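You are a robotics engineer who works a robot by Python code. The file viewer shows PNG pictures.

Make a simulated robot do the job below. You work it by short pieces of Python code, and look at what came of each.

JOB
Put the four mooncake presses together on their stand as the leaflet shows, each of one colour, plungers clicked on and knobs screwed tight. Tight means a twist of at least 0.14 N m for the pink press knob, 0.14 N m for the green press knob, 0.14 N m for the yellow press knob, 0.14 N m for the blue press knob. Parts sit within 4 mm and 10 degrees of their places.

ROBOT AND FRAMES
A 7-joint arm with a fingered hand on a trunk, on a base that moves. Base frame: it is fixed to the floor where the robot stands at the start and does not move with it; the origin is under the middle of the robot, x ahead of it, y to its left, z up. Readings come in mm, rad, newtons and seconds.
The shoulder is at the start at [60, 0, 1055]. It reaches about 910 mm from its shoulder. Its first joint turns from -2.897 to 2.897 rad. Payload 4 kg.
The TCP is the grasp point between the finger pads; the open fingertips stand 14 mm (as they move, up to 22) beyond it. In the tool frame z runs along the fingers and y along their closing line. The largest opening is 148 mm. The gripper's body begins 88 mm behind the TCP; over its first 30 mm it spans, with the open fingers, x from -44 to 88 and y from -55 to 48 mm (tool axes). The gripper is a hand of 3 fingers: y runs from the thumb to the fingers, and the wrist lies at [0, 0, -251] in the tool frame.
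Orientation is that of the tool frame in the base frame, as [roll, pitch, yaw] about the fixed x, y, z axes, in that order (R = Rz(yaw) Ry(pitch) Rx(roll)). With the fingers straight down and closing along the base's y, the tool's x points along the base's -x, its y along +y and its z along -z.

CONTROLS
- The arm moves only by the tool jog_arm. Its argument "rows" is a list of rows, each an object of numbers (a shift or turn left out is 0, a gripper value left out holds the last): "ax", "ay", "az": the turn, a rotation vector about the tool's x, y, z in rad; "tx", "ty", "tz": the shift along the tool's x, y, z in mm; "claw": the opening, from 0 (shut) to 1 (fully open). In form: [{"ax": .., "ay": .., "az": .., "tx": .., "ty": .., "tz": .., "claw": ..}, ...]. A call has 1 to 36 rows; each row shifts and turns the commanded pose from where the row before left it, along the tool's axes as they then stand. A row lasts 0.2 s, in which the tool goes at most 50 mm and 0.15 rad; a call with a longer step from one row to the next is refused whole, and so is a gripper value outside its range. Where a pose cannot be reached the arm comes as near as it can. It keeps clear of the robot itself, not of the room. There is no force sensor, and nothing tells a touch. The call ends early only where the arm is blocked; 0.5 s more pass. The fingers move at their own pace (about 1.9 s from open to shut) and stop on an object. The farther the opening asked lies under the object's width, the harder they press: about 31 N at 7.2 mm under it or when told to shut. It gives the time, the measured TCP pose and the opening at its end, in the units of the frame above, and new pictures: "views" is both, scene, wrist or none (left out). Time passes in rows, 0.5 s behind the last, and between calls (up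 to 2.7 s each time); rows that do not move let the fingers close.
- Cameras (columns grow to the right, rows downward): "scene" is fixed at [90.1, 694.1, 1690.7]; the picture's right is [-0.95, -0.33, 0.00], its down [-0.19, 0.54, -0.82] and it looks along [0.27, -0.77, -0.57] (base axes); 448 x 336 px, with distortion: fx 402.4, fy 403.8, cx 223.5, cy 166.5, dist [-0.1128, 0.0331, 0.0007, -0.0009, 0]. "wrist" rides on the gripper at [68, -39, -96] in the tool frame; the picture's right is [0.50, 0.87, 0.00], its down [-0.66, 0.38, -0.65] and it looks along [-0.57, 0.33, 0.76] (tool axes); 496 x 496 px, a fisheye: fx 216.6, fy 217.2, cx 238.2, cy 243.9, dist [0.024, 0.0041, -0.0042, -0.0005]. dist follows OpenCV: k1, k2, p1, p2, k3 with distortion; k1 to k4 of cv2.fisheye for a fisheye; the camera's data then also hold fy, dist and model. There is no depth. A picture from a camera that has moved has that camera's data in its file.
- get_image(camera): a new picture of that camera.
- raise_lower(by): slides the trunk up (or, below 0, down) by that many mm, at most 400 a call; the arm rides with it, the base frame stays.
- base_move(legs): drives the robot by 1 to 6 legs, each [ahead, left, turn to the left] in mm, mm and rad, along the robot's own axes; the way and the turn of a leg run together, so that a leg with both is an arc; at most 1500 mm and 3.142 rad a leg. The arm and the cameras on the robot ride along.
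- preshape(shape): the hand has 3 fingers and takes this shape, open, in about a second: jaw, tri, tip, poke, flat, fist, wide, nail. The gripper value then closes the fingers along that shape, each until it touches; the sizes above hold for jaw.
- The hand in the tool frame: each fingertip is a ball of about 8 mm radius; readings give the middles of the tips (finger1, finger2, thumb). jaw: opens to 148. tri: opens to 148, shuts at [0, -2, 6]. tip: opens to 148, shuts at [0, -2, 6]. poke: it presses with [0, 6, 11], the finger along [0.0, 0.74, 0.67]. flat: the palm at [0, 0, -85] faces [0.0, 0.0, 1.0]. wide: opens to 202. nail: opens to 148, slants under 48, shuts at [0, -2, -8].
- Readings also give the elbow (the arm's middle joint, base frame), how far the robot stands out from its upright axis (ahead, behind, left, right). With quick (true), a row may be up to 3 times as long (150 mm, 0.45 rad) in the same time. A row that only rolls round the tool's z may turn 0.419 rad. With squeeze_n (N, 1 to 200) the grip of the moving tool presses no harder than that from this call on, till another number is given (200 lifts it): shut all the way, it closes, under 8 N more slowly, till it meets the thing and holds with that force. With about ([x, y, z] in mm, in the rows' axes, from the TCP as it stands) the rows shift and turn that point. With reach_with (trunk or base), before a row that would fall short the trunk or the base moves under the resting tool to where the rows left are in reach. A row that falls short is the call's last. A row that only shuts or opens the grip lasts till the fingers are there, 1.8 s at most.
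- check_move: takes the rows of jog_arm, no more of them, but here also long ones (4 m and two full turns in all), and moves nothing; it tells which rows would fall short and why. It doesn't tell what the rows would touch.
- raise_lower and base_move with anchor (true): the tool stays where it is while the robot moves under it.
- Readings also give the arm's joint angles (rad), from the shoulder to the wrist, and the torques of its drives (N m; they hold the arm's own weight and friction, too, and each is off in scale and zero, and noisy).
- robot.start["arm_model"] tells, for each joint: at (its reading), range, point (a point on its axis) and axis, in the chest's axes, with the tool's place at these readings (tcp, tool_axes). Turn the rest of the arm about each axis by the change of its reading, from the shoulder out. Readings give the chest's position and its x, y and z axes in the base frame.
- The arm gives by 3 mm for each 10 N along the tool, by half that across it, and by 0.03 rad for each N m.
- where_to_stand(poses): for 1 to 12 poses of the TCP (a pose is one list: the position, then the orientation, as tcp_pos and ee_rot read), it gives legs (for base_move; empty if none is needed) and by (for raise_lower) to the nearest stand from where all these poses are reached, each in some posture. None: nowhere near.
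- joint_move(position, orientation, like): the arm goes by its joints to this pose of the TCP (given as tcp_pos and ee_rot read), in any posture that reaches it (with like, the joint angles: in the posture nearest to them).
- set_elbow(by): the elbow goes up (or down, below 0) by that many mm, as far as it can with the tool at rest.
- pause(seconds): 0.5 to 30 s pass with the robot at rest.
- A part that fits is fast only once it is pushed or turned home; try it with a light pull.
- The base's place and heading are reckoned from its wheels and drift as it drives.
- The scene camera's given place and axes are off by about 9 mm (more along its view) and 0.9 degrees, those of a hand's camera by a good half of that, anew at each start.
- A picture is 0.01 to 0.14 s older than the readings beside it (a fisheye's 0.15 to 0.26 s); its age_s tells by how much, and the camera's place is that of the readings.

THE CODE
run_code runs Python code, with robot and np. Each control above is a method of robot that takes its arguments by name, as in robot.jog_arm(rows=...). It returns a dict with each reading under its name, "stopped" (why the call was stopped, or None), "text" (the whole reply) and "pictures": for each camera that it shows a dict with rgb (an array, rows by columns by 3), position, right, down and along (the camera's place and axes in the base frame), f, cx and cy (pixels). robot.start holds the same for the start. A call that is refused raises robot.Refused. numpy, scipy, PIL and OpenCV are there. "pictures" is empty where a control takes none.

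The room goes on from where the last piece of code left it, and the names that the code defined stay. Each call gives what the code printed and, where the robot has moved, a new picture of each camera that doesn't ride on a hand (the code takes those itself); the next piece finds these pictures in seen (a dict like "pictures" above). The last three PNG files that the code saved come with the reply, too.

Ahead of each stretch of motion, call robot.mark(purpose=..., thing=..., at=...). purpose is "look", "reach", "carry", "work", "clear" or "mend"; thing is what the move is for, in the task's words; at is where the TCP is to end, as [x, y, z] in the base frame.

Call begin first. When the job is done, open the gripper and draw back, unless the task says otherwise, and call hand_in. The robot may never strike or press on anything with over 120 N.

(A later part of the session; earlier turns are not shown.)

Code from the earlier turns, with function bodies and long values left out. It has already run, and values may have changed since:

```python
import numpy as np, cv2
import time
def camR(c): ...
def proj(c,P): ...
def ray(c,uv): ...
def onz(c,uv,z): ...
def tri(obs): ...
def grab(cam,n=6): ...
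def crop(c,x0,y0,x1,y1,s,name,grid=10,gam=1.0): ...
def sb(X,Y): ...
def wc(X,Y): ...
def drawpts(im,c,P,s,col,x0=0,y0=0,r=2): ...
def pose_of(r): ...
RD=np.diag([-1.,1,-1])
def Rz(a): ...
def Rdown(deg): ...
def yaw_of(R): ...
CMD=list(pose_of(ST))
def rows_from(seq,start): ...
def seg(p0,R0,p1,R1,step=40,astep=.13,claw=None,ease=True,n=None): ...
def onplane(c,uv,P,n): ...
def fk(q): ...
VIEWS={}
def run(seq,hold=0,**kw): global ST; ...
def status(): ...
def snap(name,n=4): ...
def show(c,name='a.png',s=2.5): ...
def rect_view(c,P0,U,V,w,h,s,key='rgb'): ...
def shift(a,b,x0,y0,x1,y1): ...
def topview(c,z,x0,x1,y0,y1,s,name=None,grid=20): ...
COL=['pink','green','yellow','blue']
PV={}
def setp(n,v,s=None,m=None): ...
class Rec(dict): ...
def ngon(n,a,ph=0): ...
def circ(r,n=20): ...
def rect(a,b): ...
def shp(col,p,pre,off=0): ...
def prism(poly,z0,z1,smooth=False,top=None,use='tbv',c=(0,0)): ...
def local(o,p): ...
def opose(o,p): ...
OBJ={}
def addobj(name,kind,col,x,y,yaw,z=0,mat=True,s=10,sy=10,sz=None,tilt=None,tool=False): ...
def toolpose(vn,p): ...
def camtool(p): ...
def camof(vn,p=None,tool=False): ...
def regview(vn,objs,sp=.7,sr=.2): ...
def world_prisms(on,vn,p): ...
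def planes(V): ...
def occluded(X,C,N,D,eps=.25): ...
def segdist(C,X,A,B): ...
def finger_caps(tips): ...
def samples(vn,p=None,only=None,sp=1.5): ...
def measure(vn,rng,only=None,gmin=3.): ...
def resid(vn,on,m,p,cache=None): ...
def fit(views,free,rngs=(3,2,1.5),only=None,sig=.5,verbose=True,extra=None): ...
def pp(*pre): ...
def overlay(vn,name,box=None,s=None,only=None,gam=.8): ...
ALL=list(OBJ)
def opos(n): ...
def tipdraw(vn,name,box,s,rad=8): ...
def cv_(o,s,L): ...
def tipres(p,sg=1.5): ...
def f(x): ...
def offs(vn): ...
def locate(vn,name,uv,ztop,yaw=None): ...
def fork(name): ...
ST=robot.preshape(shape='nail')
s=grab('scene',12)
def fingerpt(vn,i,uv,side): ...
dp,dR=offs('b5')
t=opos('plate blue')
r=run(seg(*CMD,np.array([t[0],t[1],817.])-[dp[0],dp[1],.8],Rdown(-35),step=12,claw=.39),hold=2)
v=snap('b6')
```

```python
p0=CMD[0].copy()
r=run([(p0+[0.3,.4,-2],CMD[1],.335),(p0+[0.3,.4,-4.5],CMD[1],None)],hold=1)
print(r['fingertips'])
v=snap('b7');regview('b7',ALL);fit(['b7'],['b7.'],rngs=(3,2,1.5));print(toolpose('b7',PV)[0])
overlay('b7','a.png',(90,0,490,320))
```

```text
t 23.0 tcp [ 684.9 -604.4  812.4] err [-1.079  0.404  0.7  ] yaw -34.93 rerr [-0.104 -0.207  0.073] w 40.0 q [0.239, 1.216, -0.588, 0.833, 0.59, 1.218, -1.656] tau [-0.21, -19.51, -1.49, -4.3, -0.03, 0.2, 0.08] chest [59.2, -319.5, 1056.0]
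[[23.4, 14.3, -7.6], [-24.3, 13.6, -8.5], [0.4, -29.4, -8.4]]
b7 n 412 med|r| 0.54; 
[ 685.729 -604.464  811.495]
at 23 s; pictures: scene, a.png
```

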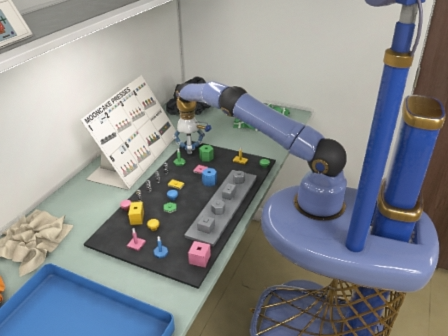

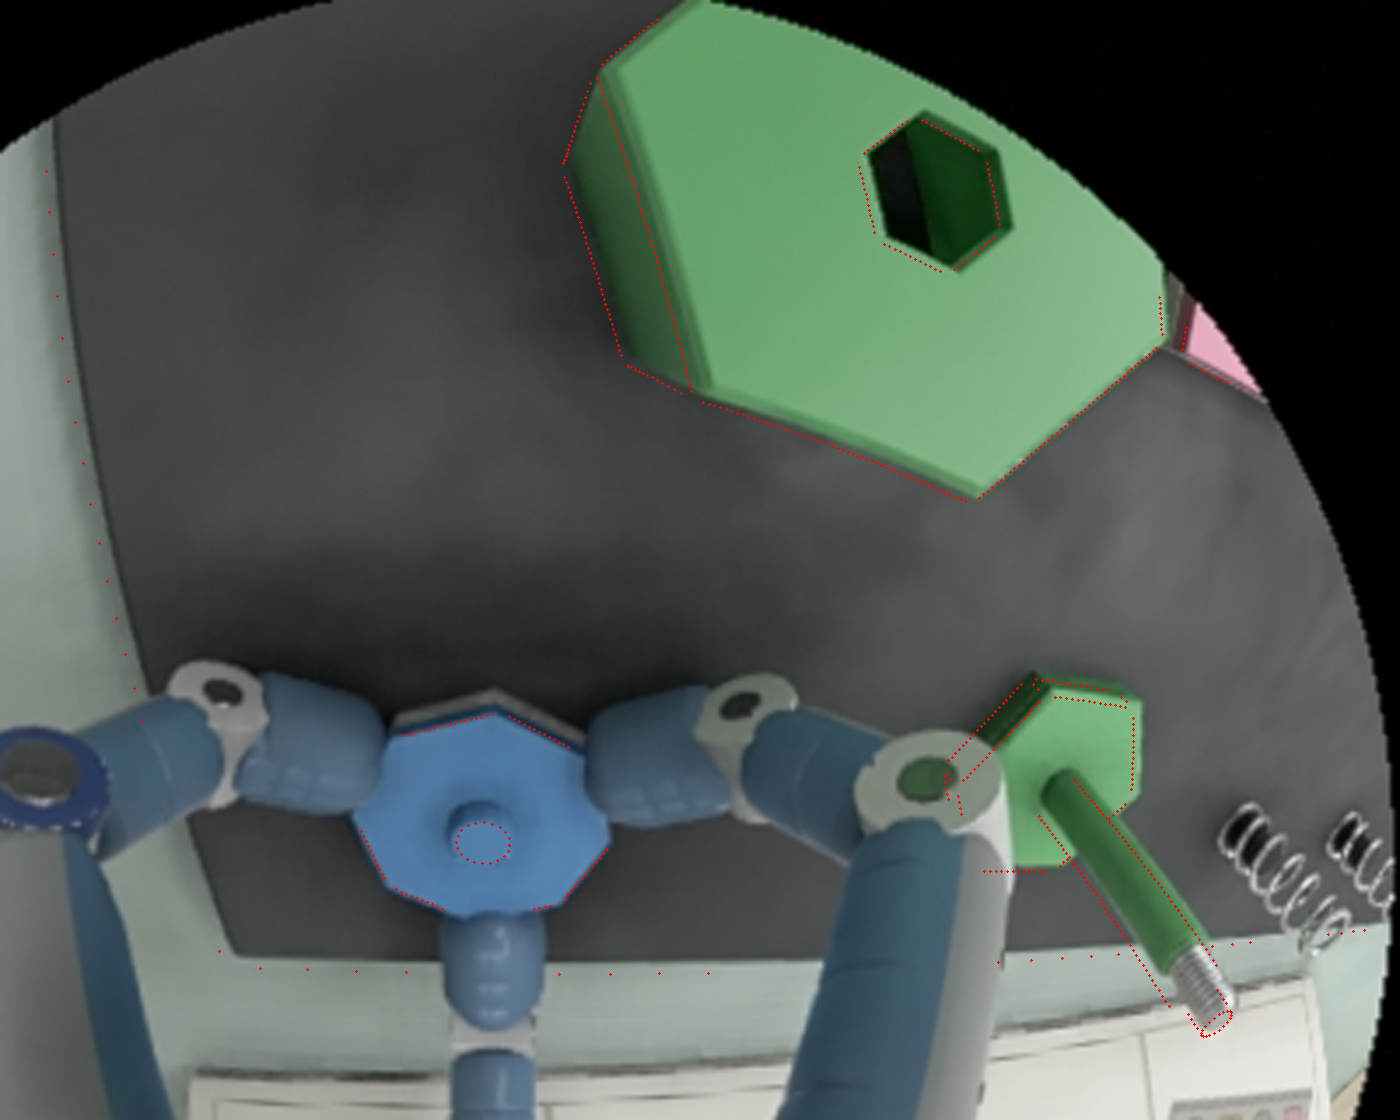

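```python
def resetview(vn):
    for n in PV:
        if n.startswith(vn+'.'): PV[n]=0.
def viewfit(vn,excl=(),rngs=(5,3,2,1.5),verbose=True):
    return fit([vn],[vn+'.'],rngs=rngs,only=[o for o in VIEWS[vn]['objs'] if o not in excl and not OBJ[o]['tool']],verbose=verbose)
fork('plate blue');VIEWS['b7']['objs']=list(ALL)
for vn in ('b6','b7'):
    resetview(vn);viewfit(vn,['plate blue','plate blue#1']);print(toolpose(vn,PV)[0]);pp(vn+'.')
fit(['b7'],['plate blue.'],rngs=(4,3,2,1.5));pp('plate blue.')
overlay('b7','a.png',(90,0,490,320));crop(VIEWS['b7'],150,170,320,300,9,'b.png',gam=.6);overlay('b6','c.png',(90,0,490,320))
```

```text
b6 n 552 med|r| 0.19; 
[ 685.747 -606.247  818.313]
b6.dx=0.95(0.05) b6.ax=0.13(0.05) b6.dy=-1.31(0.04) b6.ay=0.07(0.05) b6.dz=0.42(0.10) b6.az=-0.08(0.03)
b7 n 552 med|r| 0.21; 
[ 686.244 -606.138  812.63 ]
b7.dx=1.42(0.05) b7.ax=0.13(0.05) b7.dy=-1.35(0.04) b7.ay=0.12(0.05) b7.dz=0.54(0.10) b7.az=-0.10(0.03)
b7 n 635 med|r| 0.22; 
plate blue.x=687.41(0.06) plate blue.y=-607.81(0.08) plate blue.yaw=10.41(0.71) plate blue.z=0.00(0.00)
at 23 s; pictures: a.png, b.png, c.png
```

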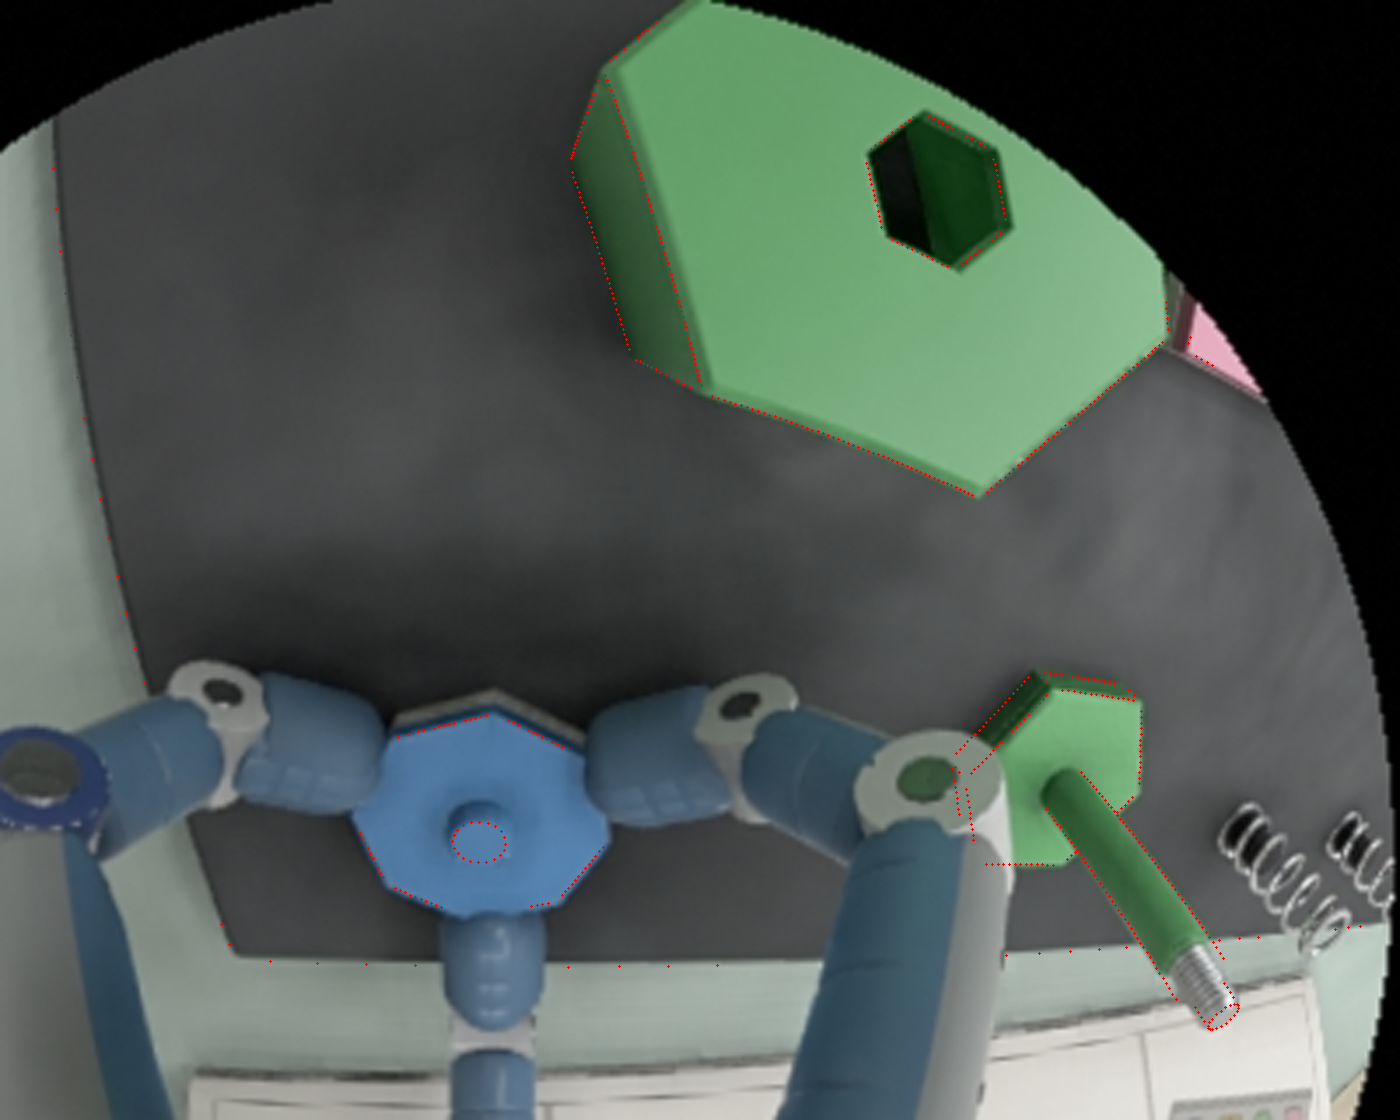

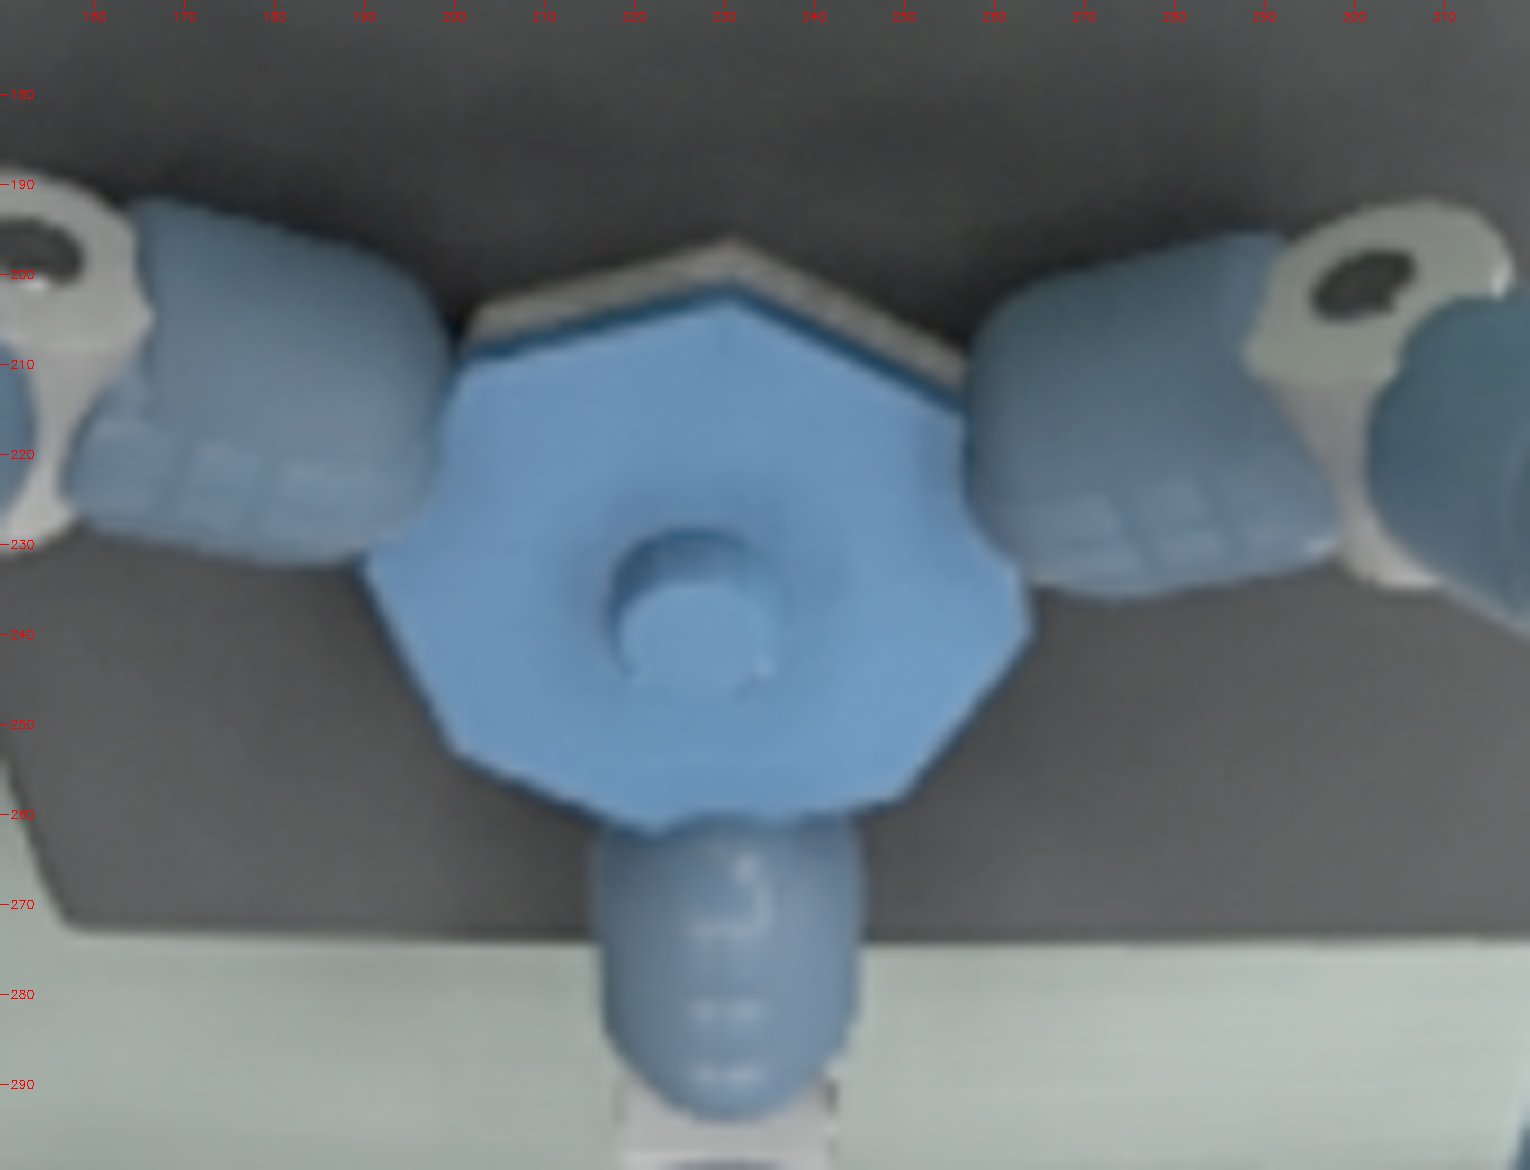

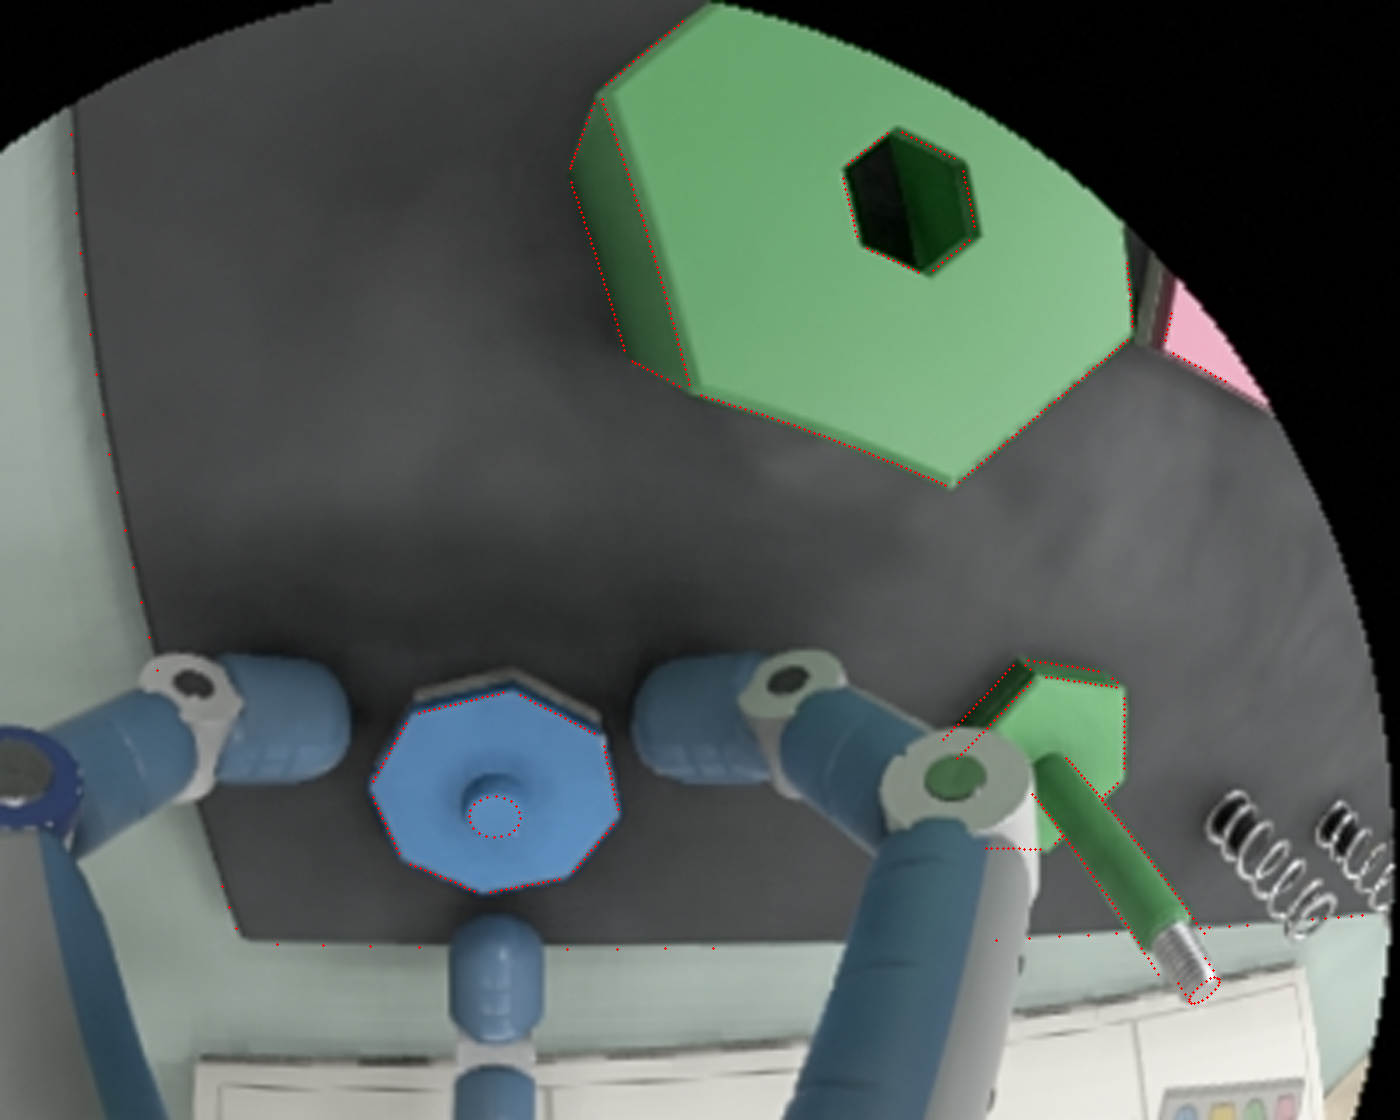

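```python
p0=CMD[0].copy()
r=run([(p0+[0.5,-.5,-2.5],CMD[1],None)],hold=1,squeeze_n=5)
print(r['fingertips'])
v=snap('b8');regview('b8',ALL);viewfit('b8',['plate blue']);print(toolpose('b8',PV)[0])
crop(VIEWS['b8'],150,170,320,300,9,'b.png',gam=.6)
```

```text
t 23.6 tcp [ 684.7 -604.5  812.2] err [-1.779  0.804  3.   ] yaw -35.04 rerr [-0.094 -0.074 -0.042] w 41.4 q [0.241, 1.218, -0.588, 0.831, 0.588, 1.218, -1.656] tau [-0.56, -16.45, -0.69, -3.92, 0.02, 0.08, 0.12] chest [58.8, -319.4, 1056.1]
[[25.6, 14.5, -8.1], [-24.3, 13.6, -8.5], [0.3, -28.1, -8.0]]
b8 n 536 med|r| 0.21; 
[ 686.252 -606.039  811.695]
at 24 s; pictures: scene, b.png
```

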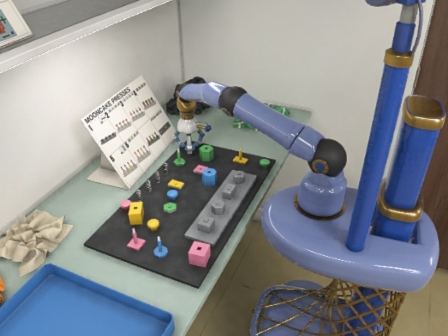

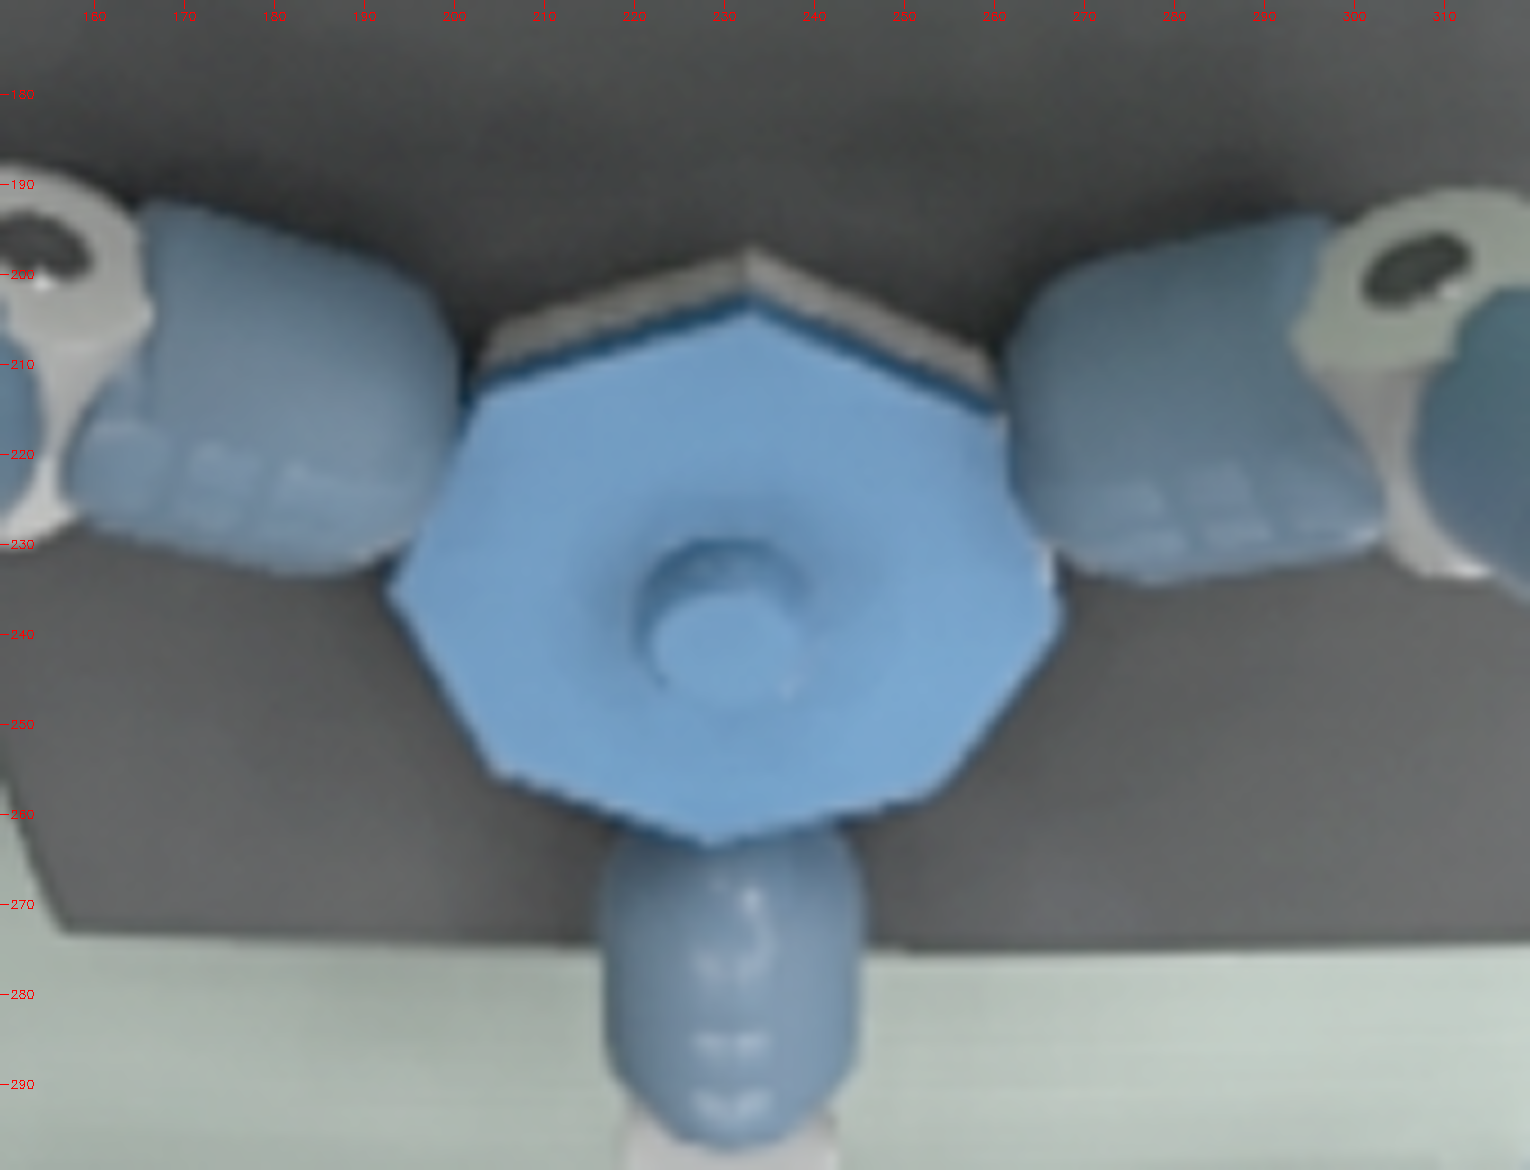

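```python
r=run([(CMD[0],CMD[1],0.)],hold=1,squeeze_n=5)
print(r['fingertips'])
v=snap('b9');crop(v,150,170,320,300,9,'a.png',gam=.6)
robot.mark(purpose='carry',thing='blue plate',at=[423,-438,853])
r=run(seg(*CMD,CMD[0]+[0,0,32],CMD[1],step=8),hold=3)
print(r['fingertips'])
v=snap('b10');crop(v,150,170,320,300,9,'b.png',gam=.6)
```

```text
t 24.3 tcp [ 685.1 -603.5  810.4] err [-1.379  1.804  1.2  ] yaw -35.04 rerr [-0.094 -0.074 -0.042] w 40.6 q [0.241, 1.218, -0.588, 0.833, 0.588, 1.218, -1.656] tau [-0.19, -17.83, -1.12, -4.06, 0.0, -0.08, 0.1] chest [58.9, -319.4, 1056.1]
[[24.0, 13.8, -8.9], [-22.9, 13.1, -9.8], [0.4, -27.9, -9.2]]
t 26.0 tcp [ 685.4 -605.2  840.7] err [-1.079  0.104 -0.5  ] yaw -35.04 rerr [ 0.009 -0.146 -0.042] w 39.7 q [0.241, 1.175, -0.59, 0.819, 0.569, 1.269, -1.646] tau [0.09, -18.89, -1.49, -4.81, -0.11, 0.12, 0.1] chest [59.2, -319.5, 1056.1]
[[24.0, 13.8, -8.9], [-22.9, 13.1, -9.8], [0.4, -27.9, -9.2]]
at 26 s; pictures: scene, a.png, b.png
```

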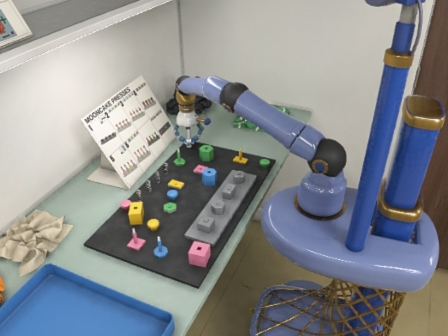

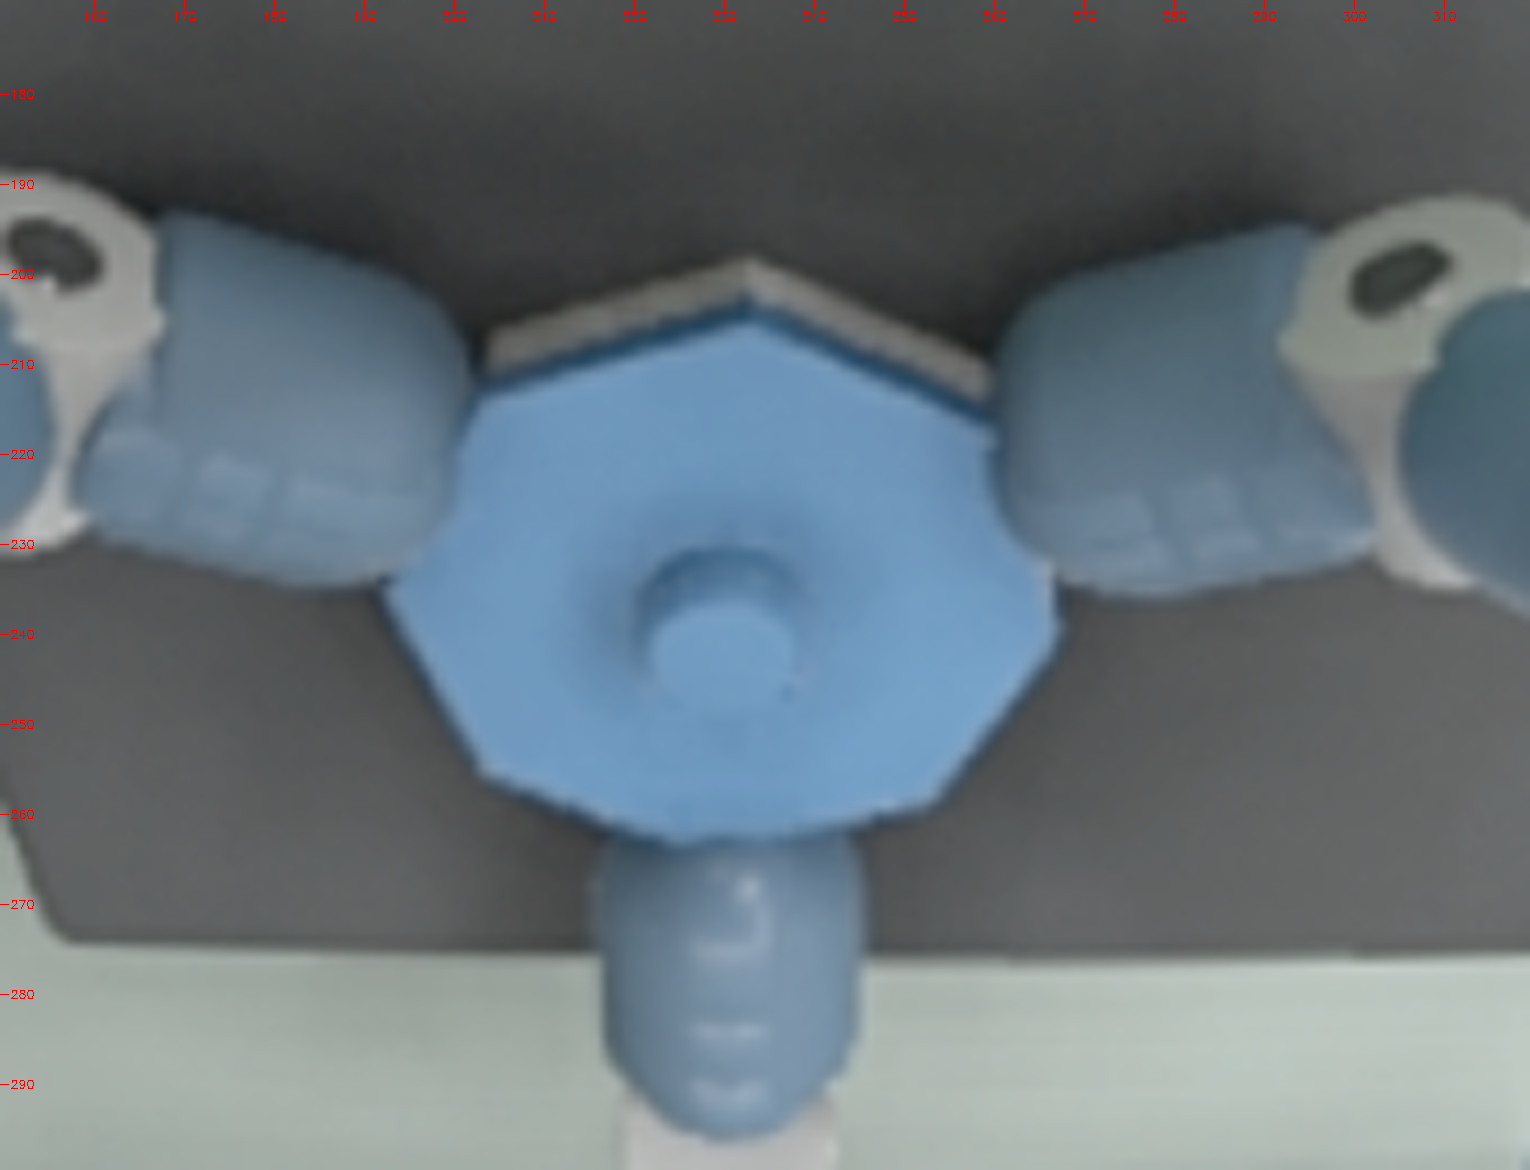

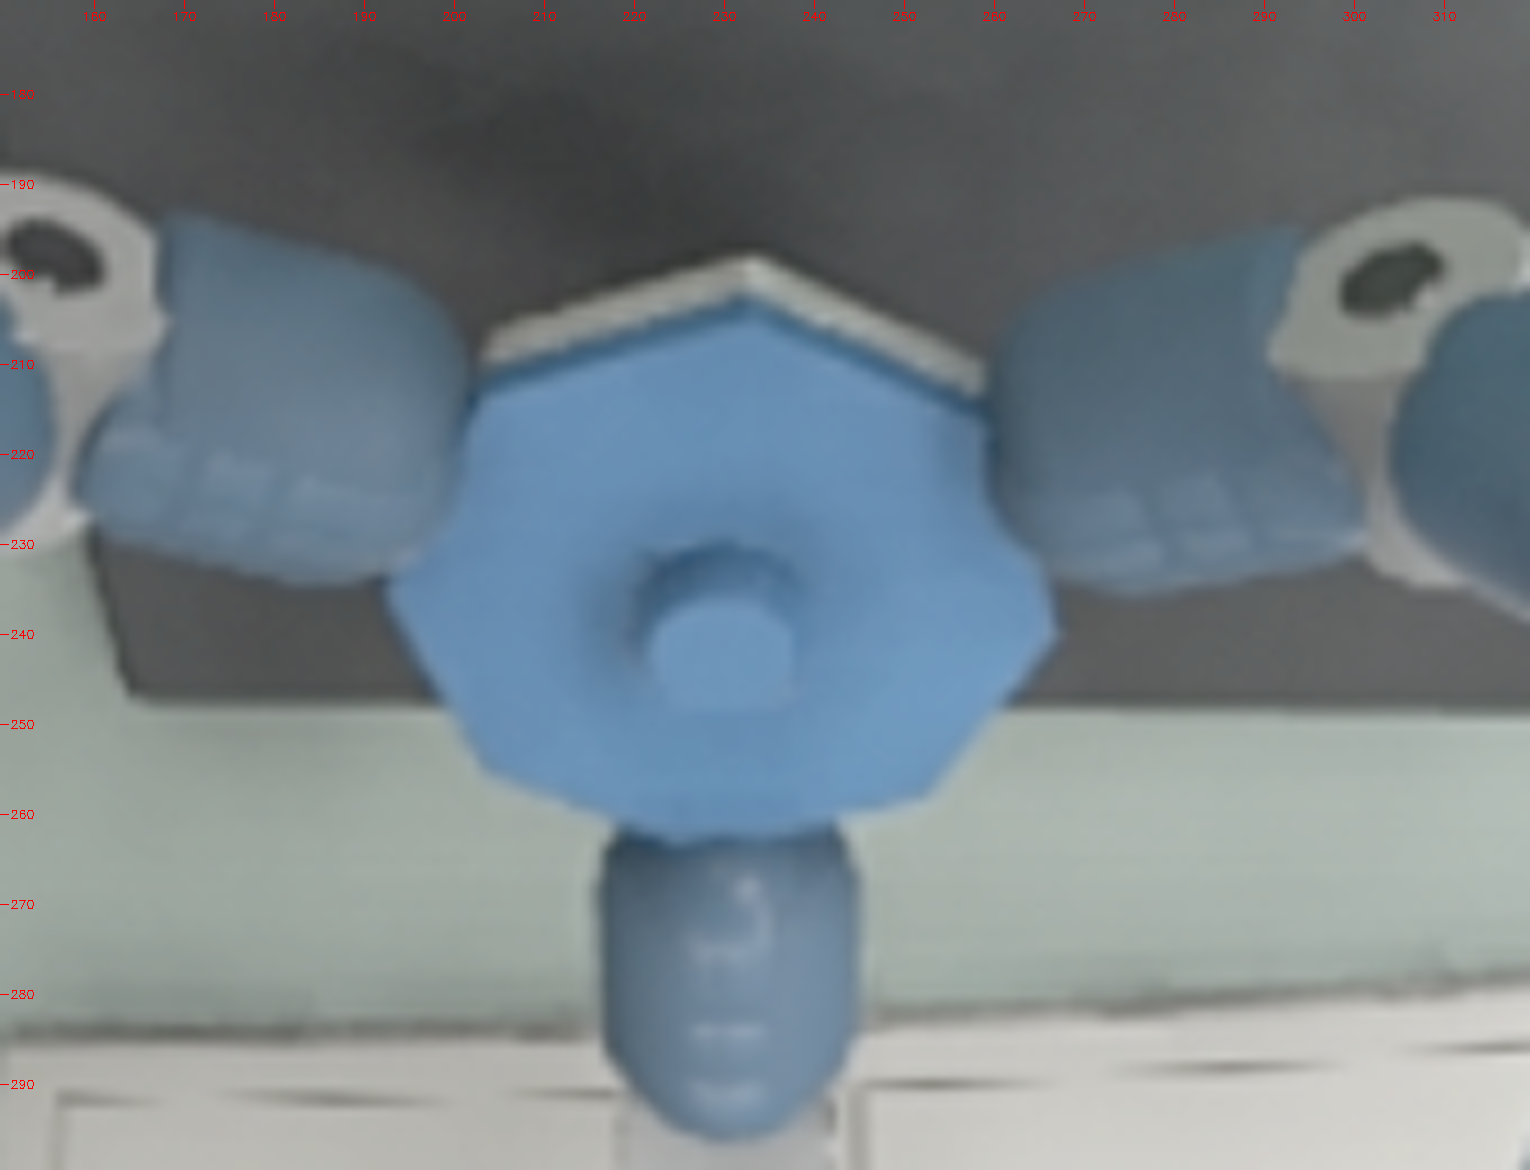

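```python
src=open('fitlib.py').read()
a=src.index('def finger_caps');b=src.index('KN=[')
src=src[:a]+'''def finger_caps(tips):
    L=[]
    for i,t in enumerate(tips):
        r=np.hypot(t[0],t[1]);u=np.array([[.866,.5,0],[-.866,.5,0],[0,-1,0]][i]);nail=np.clip((5.5-t[2])/13,0,1)
        rk=np.interp(r,[8,33,50,82],[47,56,61,63])+4*nail;rj=r+np.interp(r,[8,45,82],[14,11,-8])+3*nail
        b=u*38+[0,0,-88];k=u*rk+[0,0,-46];j=u*rj+[0,0,-12-3*nail]
        e=np.array(t)+(np.array(t)-j)*.12
        L+=[(b,k,15),(k,j,13),(j,e,11.5)]
    return L
'''+src[b:]
src=src.replace("prism(shp(c,p,'pl'),0,p['pl_t'],use='t')","prism(shp(c,p,'pl'),0,p['pl_t'],use='tb' if o['tool'] else 't')")
open('fitlib.py','w').write(src);exec(src)
def post(col):
    R,t=opose(OBJ['stand'],PV);return t+R@[0,(1.5-COL.index(col))*PV['st_sp'],PV['post_h']]
def hold(name,vn,z=None):
    # make a tool-frame copy of a part from its world pose and the tool pose of a view
    o=OBJ[name];R,t=opose(o,PV);tp,TR=toolpose(vn,PV);A=TR@RD;q=A.T@(t-tp);Q=A.T@R
    h='H '+name
    if h in OBJ: fork(h)
    addobj(h,o['kind'],o['col'],q[0],q[1],np.degrees(np.arctan2(Q[1,0],Q[0,0])),z=q[2] if z is None else z,mat=False,s=5,sy=10,sz=1.,tilt=2,tool=True)
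    return h
regview('b9',ALL);viewfit('b9',['plate blue'])
fork('plate blue');VIEWS['b9']['objs']=list(ALL);fit(['b9'],['plate blue.'],rngs=(3,2,1.5))
H=hold('plate blue','b9');pp(H+'.')
NOW=[o for o in ALL if o!='plate blue']+[H]
regview('b10',NOW);viewfit('b10');fit(['b10'],[H+'.'],rngs=(2,1.5));pp(H+'.')
P=post('blue');print(P)
p0,R0=CMD
seq=seg(p0,R0,[665,-592,880],Rdown(-33),step=25,ease=False)
seq+=seg(*seq[-1][:2],[P[0]+15,P[1]-10,880],Rdown(-7),step=35,ease=False)
seq+=seg(*seq[-1][:2],[P[0],P[1],868],Rdown(-5.4),step=10,ease=False)
r=run(seq,hold=3);print(r['fingertips'])
v=snap('b11');regview('b11',NOW);viewfit('b11');fit(['b11'],[H+'.'],rngs=(2,1.5));pp(H+'.','b11.')
overlay('b11','a.png')
```

```text
b9 n 516 med|r| 0.20; 
b9 n 587 med|r| 0.18; 
H plate blue.x=1.36(0.00) H plate blue.y=1.14(0.00) H plate blue.yaw=47.75(0.00) H plate blue.z=-4.76(0.00) H plate blue.rx=0.00(0.00) H plate blue.ry=0.00(0.00)
b10 n 502 med|r| 0.15; 
b10 n 611 med|r| 0.16; 
H plate blue.x=2.89(0.23) H plate blue.y=1.59(0.13) H plate blue.yaw=47.33(0.55) H plate blue.z=-6.46(0.29) H plate blue.rx=-0.14(0.42) H plate blue.ry=-2.54(0.41)
[ 422.983 -437.714  847.686]
t 29.3 tcp [ 422.3 -436.3  868. ] err [-0.683  1.414  0.   ] yaw -5.53 rerr [-0.096 -0.048 -0.134] w 38.8 q [-0.237, 0.311, -0.658, 2.323, 0.339, 0.593, -2.159] tau [0.15, -7.49, -0.06, -3.51, -0.13, 0.17, 0.1] chest [58.7, -319.8, 1055.5]
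[[24.0, 13.8, -8.9], [-22.9, 13.1, -9.8], [0.8, -27.4, -7.6]]
b11 n 956 med|r| 0.25; 
b11 n 1065 med|r| 0.22; 
H plate blue.x=2.75(0.23) H plate blue.y=1.43(0.13) H plate blue.yaw=48.05(0.55) H plate blue.z=-6.24(0.27) H plate blue.rx=0.30(0.40) H plate blue.ry=-0.73(0.37)
b11.dx=0.82(0.06) b11.ax=-0.16(0.02) b11.dy=-0.85(0.07) b11.ay=-0.06(0.05) b11.dz=0.68(0.09) b11.az=-0.05(0.02)
at 29 s; pictures: scene, a.png
```

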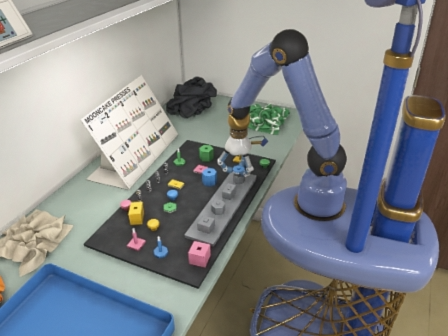

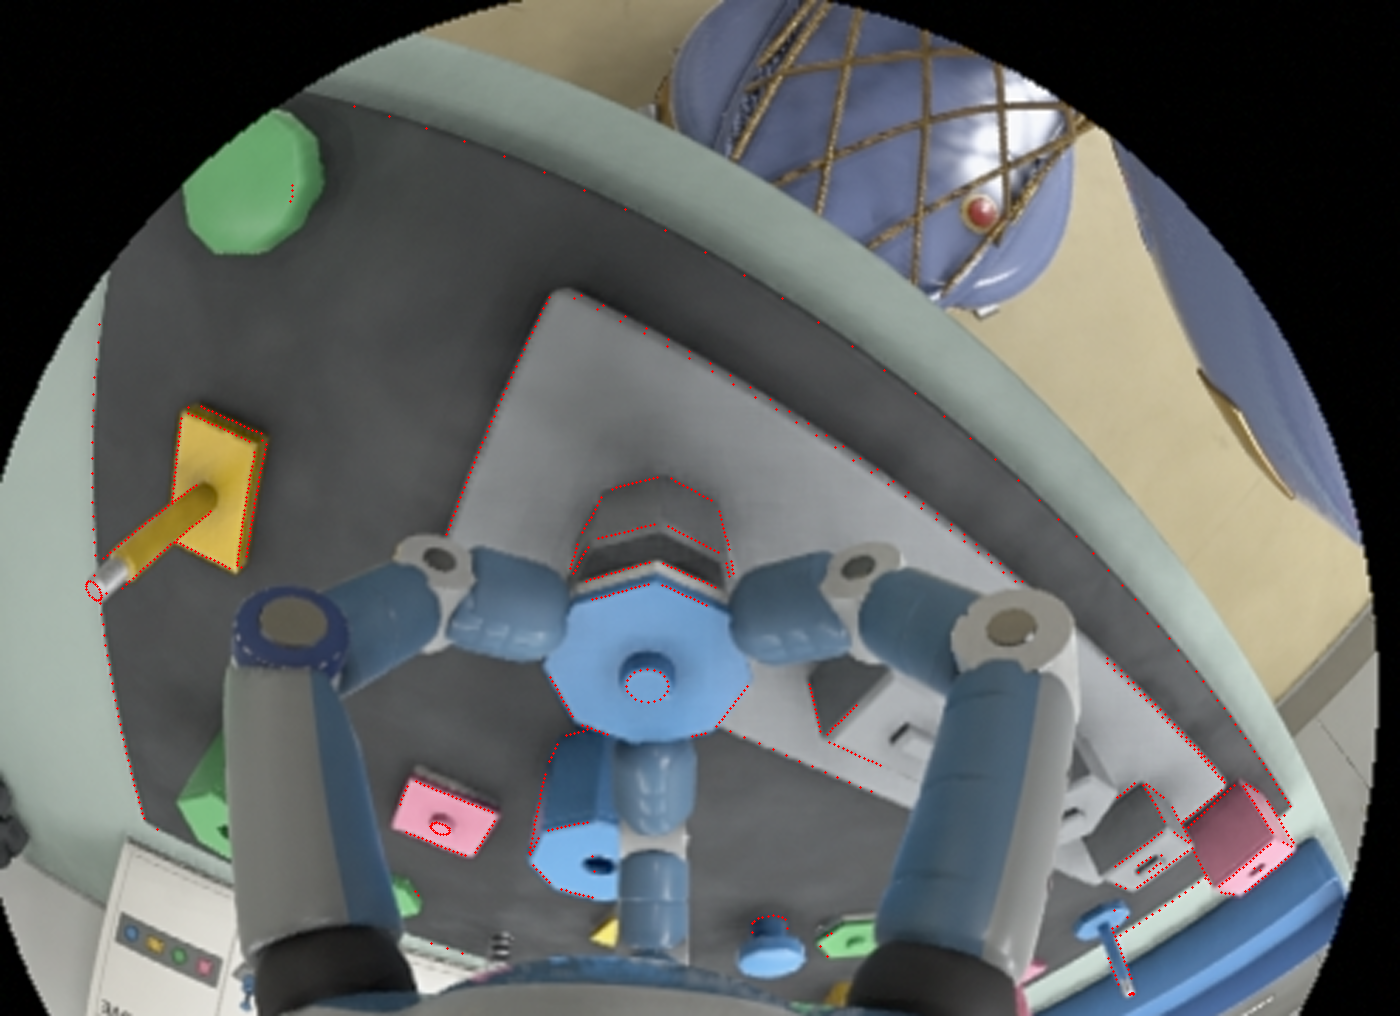

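```python
src=open('fitlib.py').read()
src=src.replace("p['pl_t']+p['stud_h'],True,use='t')","p['pl_t']+p['stud_h'],True,use='tb')").replace("prism(circ(p['rod_r']),p['pg_t'],p['rod_h'],True,use='v')","prism(circ(p['rod_r']),p['pg_t'],p['rod_h'],True,use='bv')")
open('fitlib.py','w').write(src);exec(src)
setp('rod_h',52,3);setp('pl_yellowL',25.7,1);setp('pl_green',20.6,1);setp('boss_h',4,2)
for k,x in dict(pink=6.2,green=6.2,yellow=3.3,yellowL=8.5,blue=6.2).items(): setp('boss_'+k,x,2)
for vn in ('S0','W0','v0'): VIEWS[vn]['w']=.3
CAL=['S0','W0','v0','v1','v2b','b1','b2','b4','b5','b6','b9','b10','b11']
t0=time.time()
M=fit(CAL,lambda n:True,rngs=(2,1.5,1.5),extra=[lambda p:tipres(p,4)]);print(time.time()-t0)
pp('cam.','bias','mat','st','post','boss','pl_','pg_','sh_','hole','rod','tip',H+'.','b11.','b9.')
def relerr(H,vn,P,yaw,sym):
    o=OBJ[H];R,t=opose(o,PV);tp,TR=toolpose(vn,PV);A=TR@RD;t=A@t+tp;R=A@R
    y=np.degrees(np.arctan2(R[1,0],R[0,0]));dy=(y-yaw+sym/2)%sym-sym/2
    print('part-target',t-P,'yaw err %.2f'%dy,'tilt',np.degrees([-R[1,2],R[0,2]]));return t-P,dy,R
relerr(H,'b11',post('blue'),PV['stand.yaw'],45)
overlay('b11','a.png',(160,150,310,280));crop(VIEWS['b11'],170,150,300,280,10,'b.png',gam=.7)
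```

```text
S0 n 1027 med|r| 0.21; W0 n 603 med|r| 0.17; v0 n 687 med|r| 0.28; v1 n 1491 med|r| 0.17; v2b n 228 med|r| 0.17; b1 n 608 med|r| 0.16; b2 n 629 med|r| 0.14; b4 n 604 med|r| 0.12; b5 n 667 med|r| 0.13; b6 n 661 med|r| 0.15; b9 n 601 med|r| 0.17; b10 n 613 med|r| 0.15; b11 n 1069 med|r| 0.18; 
16.22297978401184
cam.x=2.52(0.83) cam.y=3.59(0.83) cam.z=-8.70(0.87) cam.a=0.18(0.09) cam.b=0.19(0.08) cam.c=-0.36(0.13) cam.f=-0.00(0.00) cam.cx=0.20(0.25) cam.cy=-0.00(0.23)
bias=0.05(0.02)
mat_z=807.03(0.91) mat_a=199.98(0.38) mat_b=339.97(0.75) mat_t=10.73(0.69) mat.x=558.91(1.10) mat.y=-313.80(1.08) mat.yaw=-5.17(0.11) mat.z=0.00(0.00)
st_a=49.78(0.13) st_b=190.87(0.43) st_t=12.40(0.26) st_sp=90.80(0.22) stud_r=4.57(0.04) stud_h=3.91(0.09) stand.x=434.79(1.08) stand.y=-301.84(1.07) stand.yaw=-5.15(0.11) stand.z=0.00(0.00)
post_h=42.08(0.26) post_pink=20.61(0.14) post_green=20.46(0.16) post_yellow=15.27(0.13) post_yellowL=25.61(0.15) post_blue=20.09(0.10)
boss_h=4.49(0.50) boss_pink=5.60(0.69) boss_green=5.83(0.57) boss_yellow=2.85(0.23) boss_yellowL=8.70(0.69) boss_blue=5.18(0.36)
pl_t=9.04(0.13) pl_pink=20.68(0.07) pl_green=21.03(0.62) pl_yellow=15.73(0.18) pl_yellowL=25.51(0.22) pl_blue=20.58(0.05)
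pg_t=7.41(0.09) pg_pink=20.97(0.35) pg_green=20.46(0.05) pg_yellow=15.43(0.08) pg_yellowL=25.45(0.10) pg_blue=20.93(0.40)
sh_h=45.38(0.17) sh_pink=24.51(0.15) sh_green=24.30(0.06) sh_yellow=19.66(0.56) sh_yellowL=29.69(0.63) sh_blue=24.20(0.09)
hole_pink=5.98(1.07) hole_green=6.07(0.02) hole_yellow=5.50(2.00) hole_blue=6.45(1.32)
rod_r=5.06(0.03) rod_h=52.54(3.00)
tip_r=3.11(0.04) tip_h=65.01(0.16) tipR=9.48(0.68)
H plate blue.x=3.52(0.89) H plate blue.y=1.29(0.84) H plate blue.yaw=47.89(0.45) H plate blue.z=-5.01(0.86) H plate blue.rx=0.55(0.34) H plate blue.ry=-1.09(0.36)
b11.dx=-0.11(0.52) b11.ax=-0.24(0.08) b11.dy=0.01(0.53) b11.ay=-0.10(0.09) b11.dz=0.52(0.31) b11.az=-0.10(0.08)
b9.dx=0.72(0.26) b9.ax=0.12(0.08) b9.dy=-0.63(0.25) b9.ay=0.04(0.08) b9.dz=0.11(0.26) b9.az=-0.00(0.07)
part-target [ 2.803  1.804 13.818] yaw err 2.38 tilt [ 0.063 -1.236]
at 29 s; pictures: a.png, b.png
```

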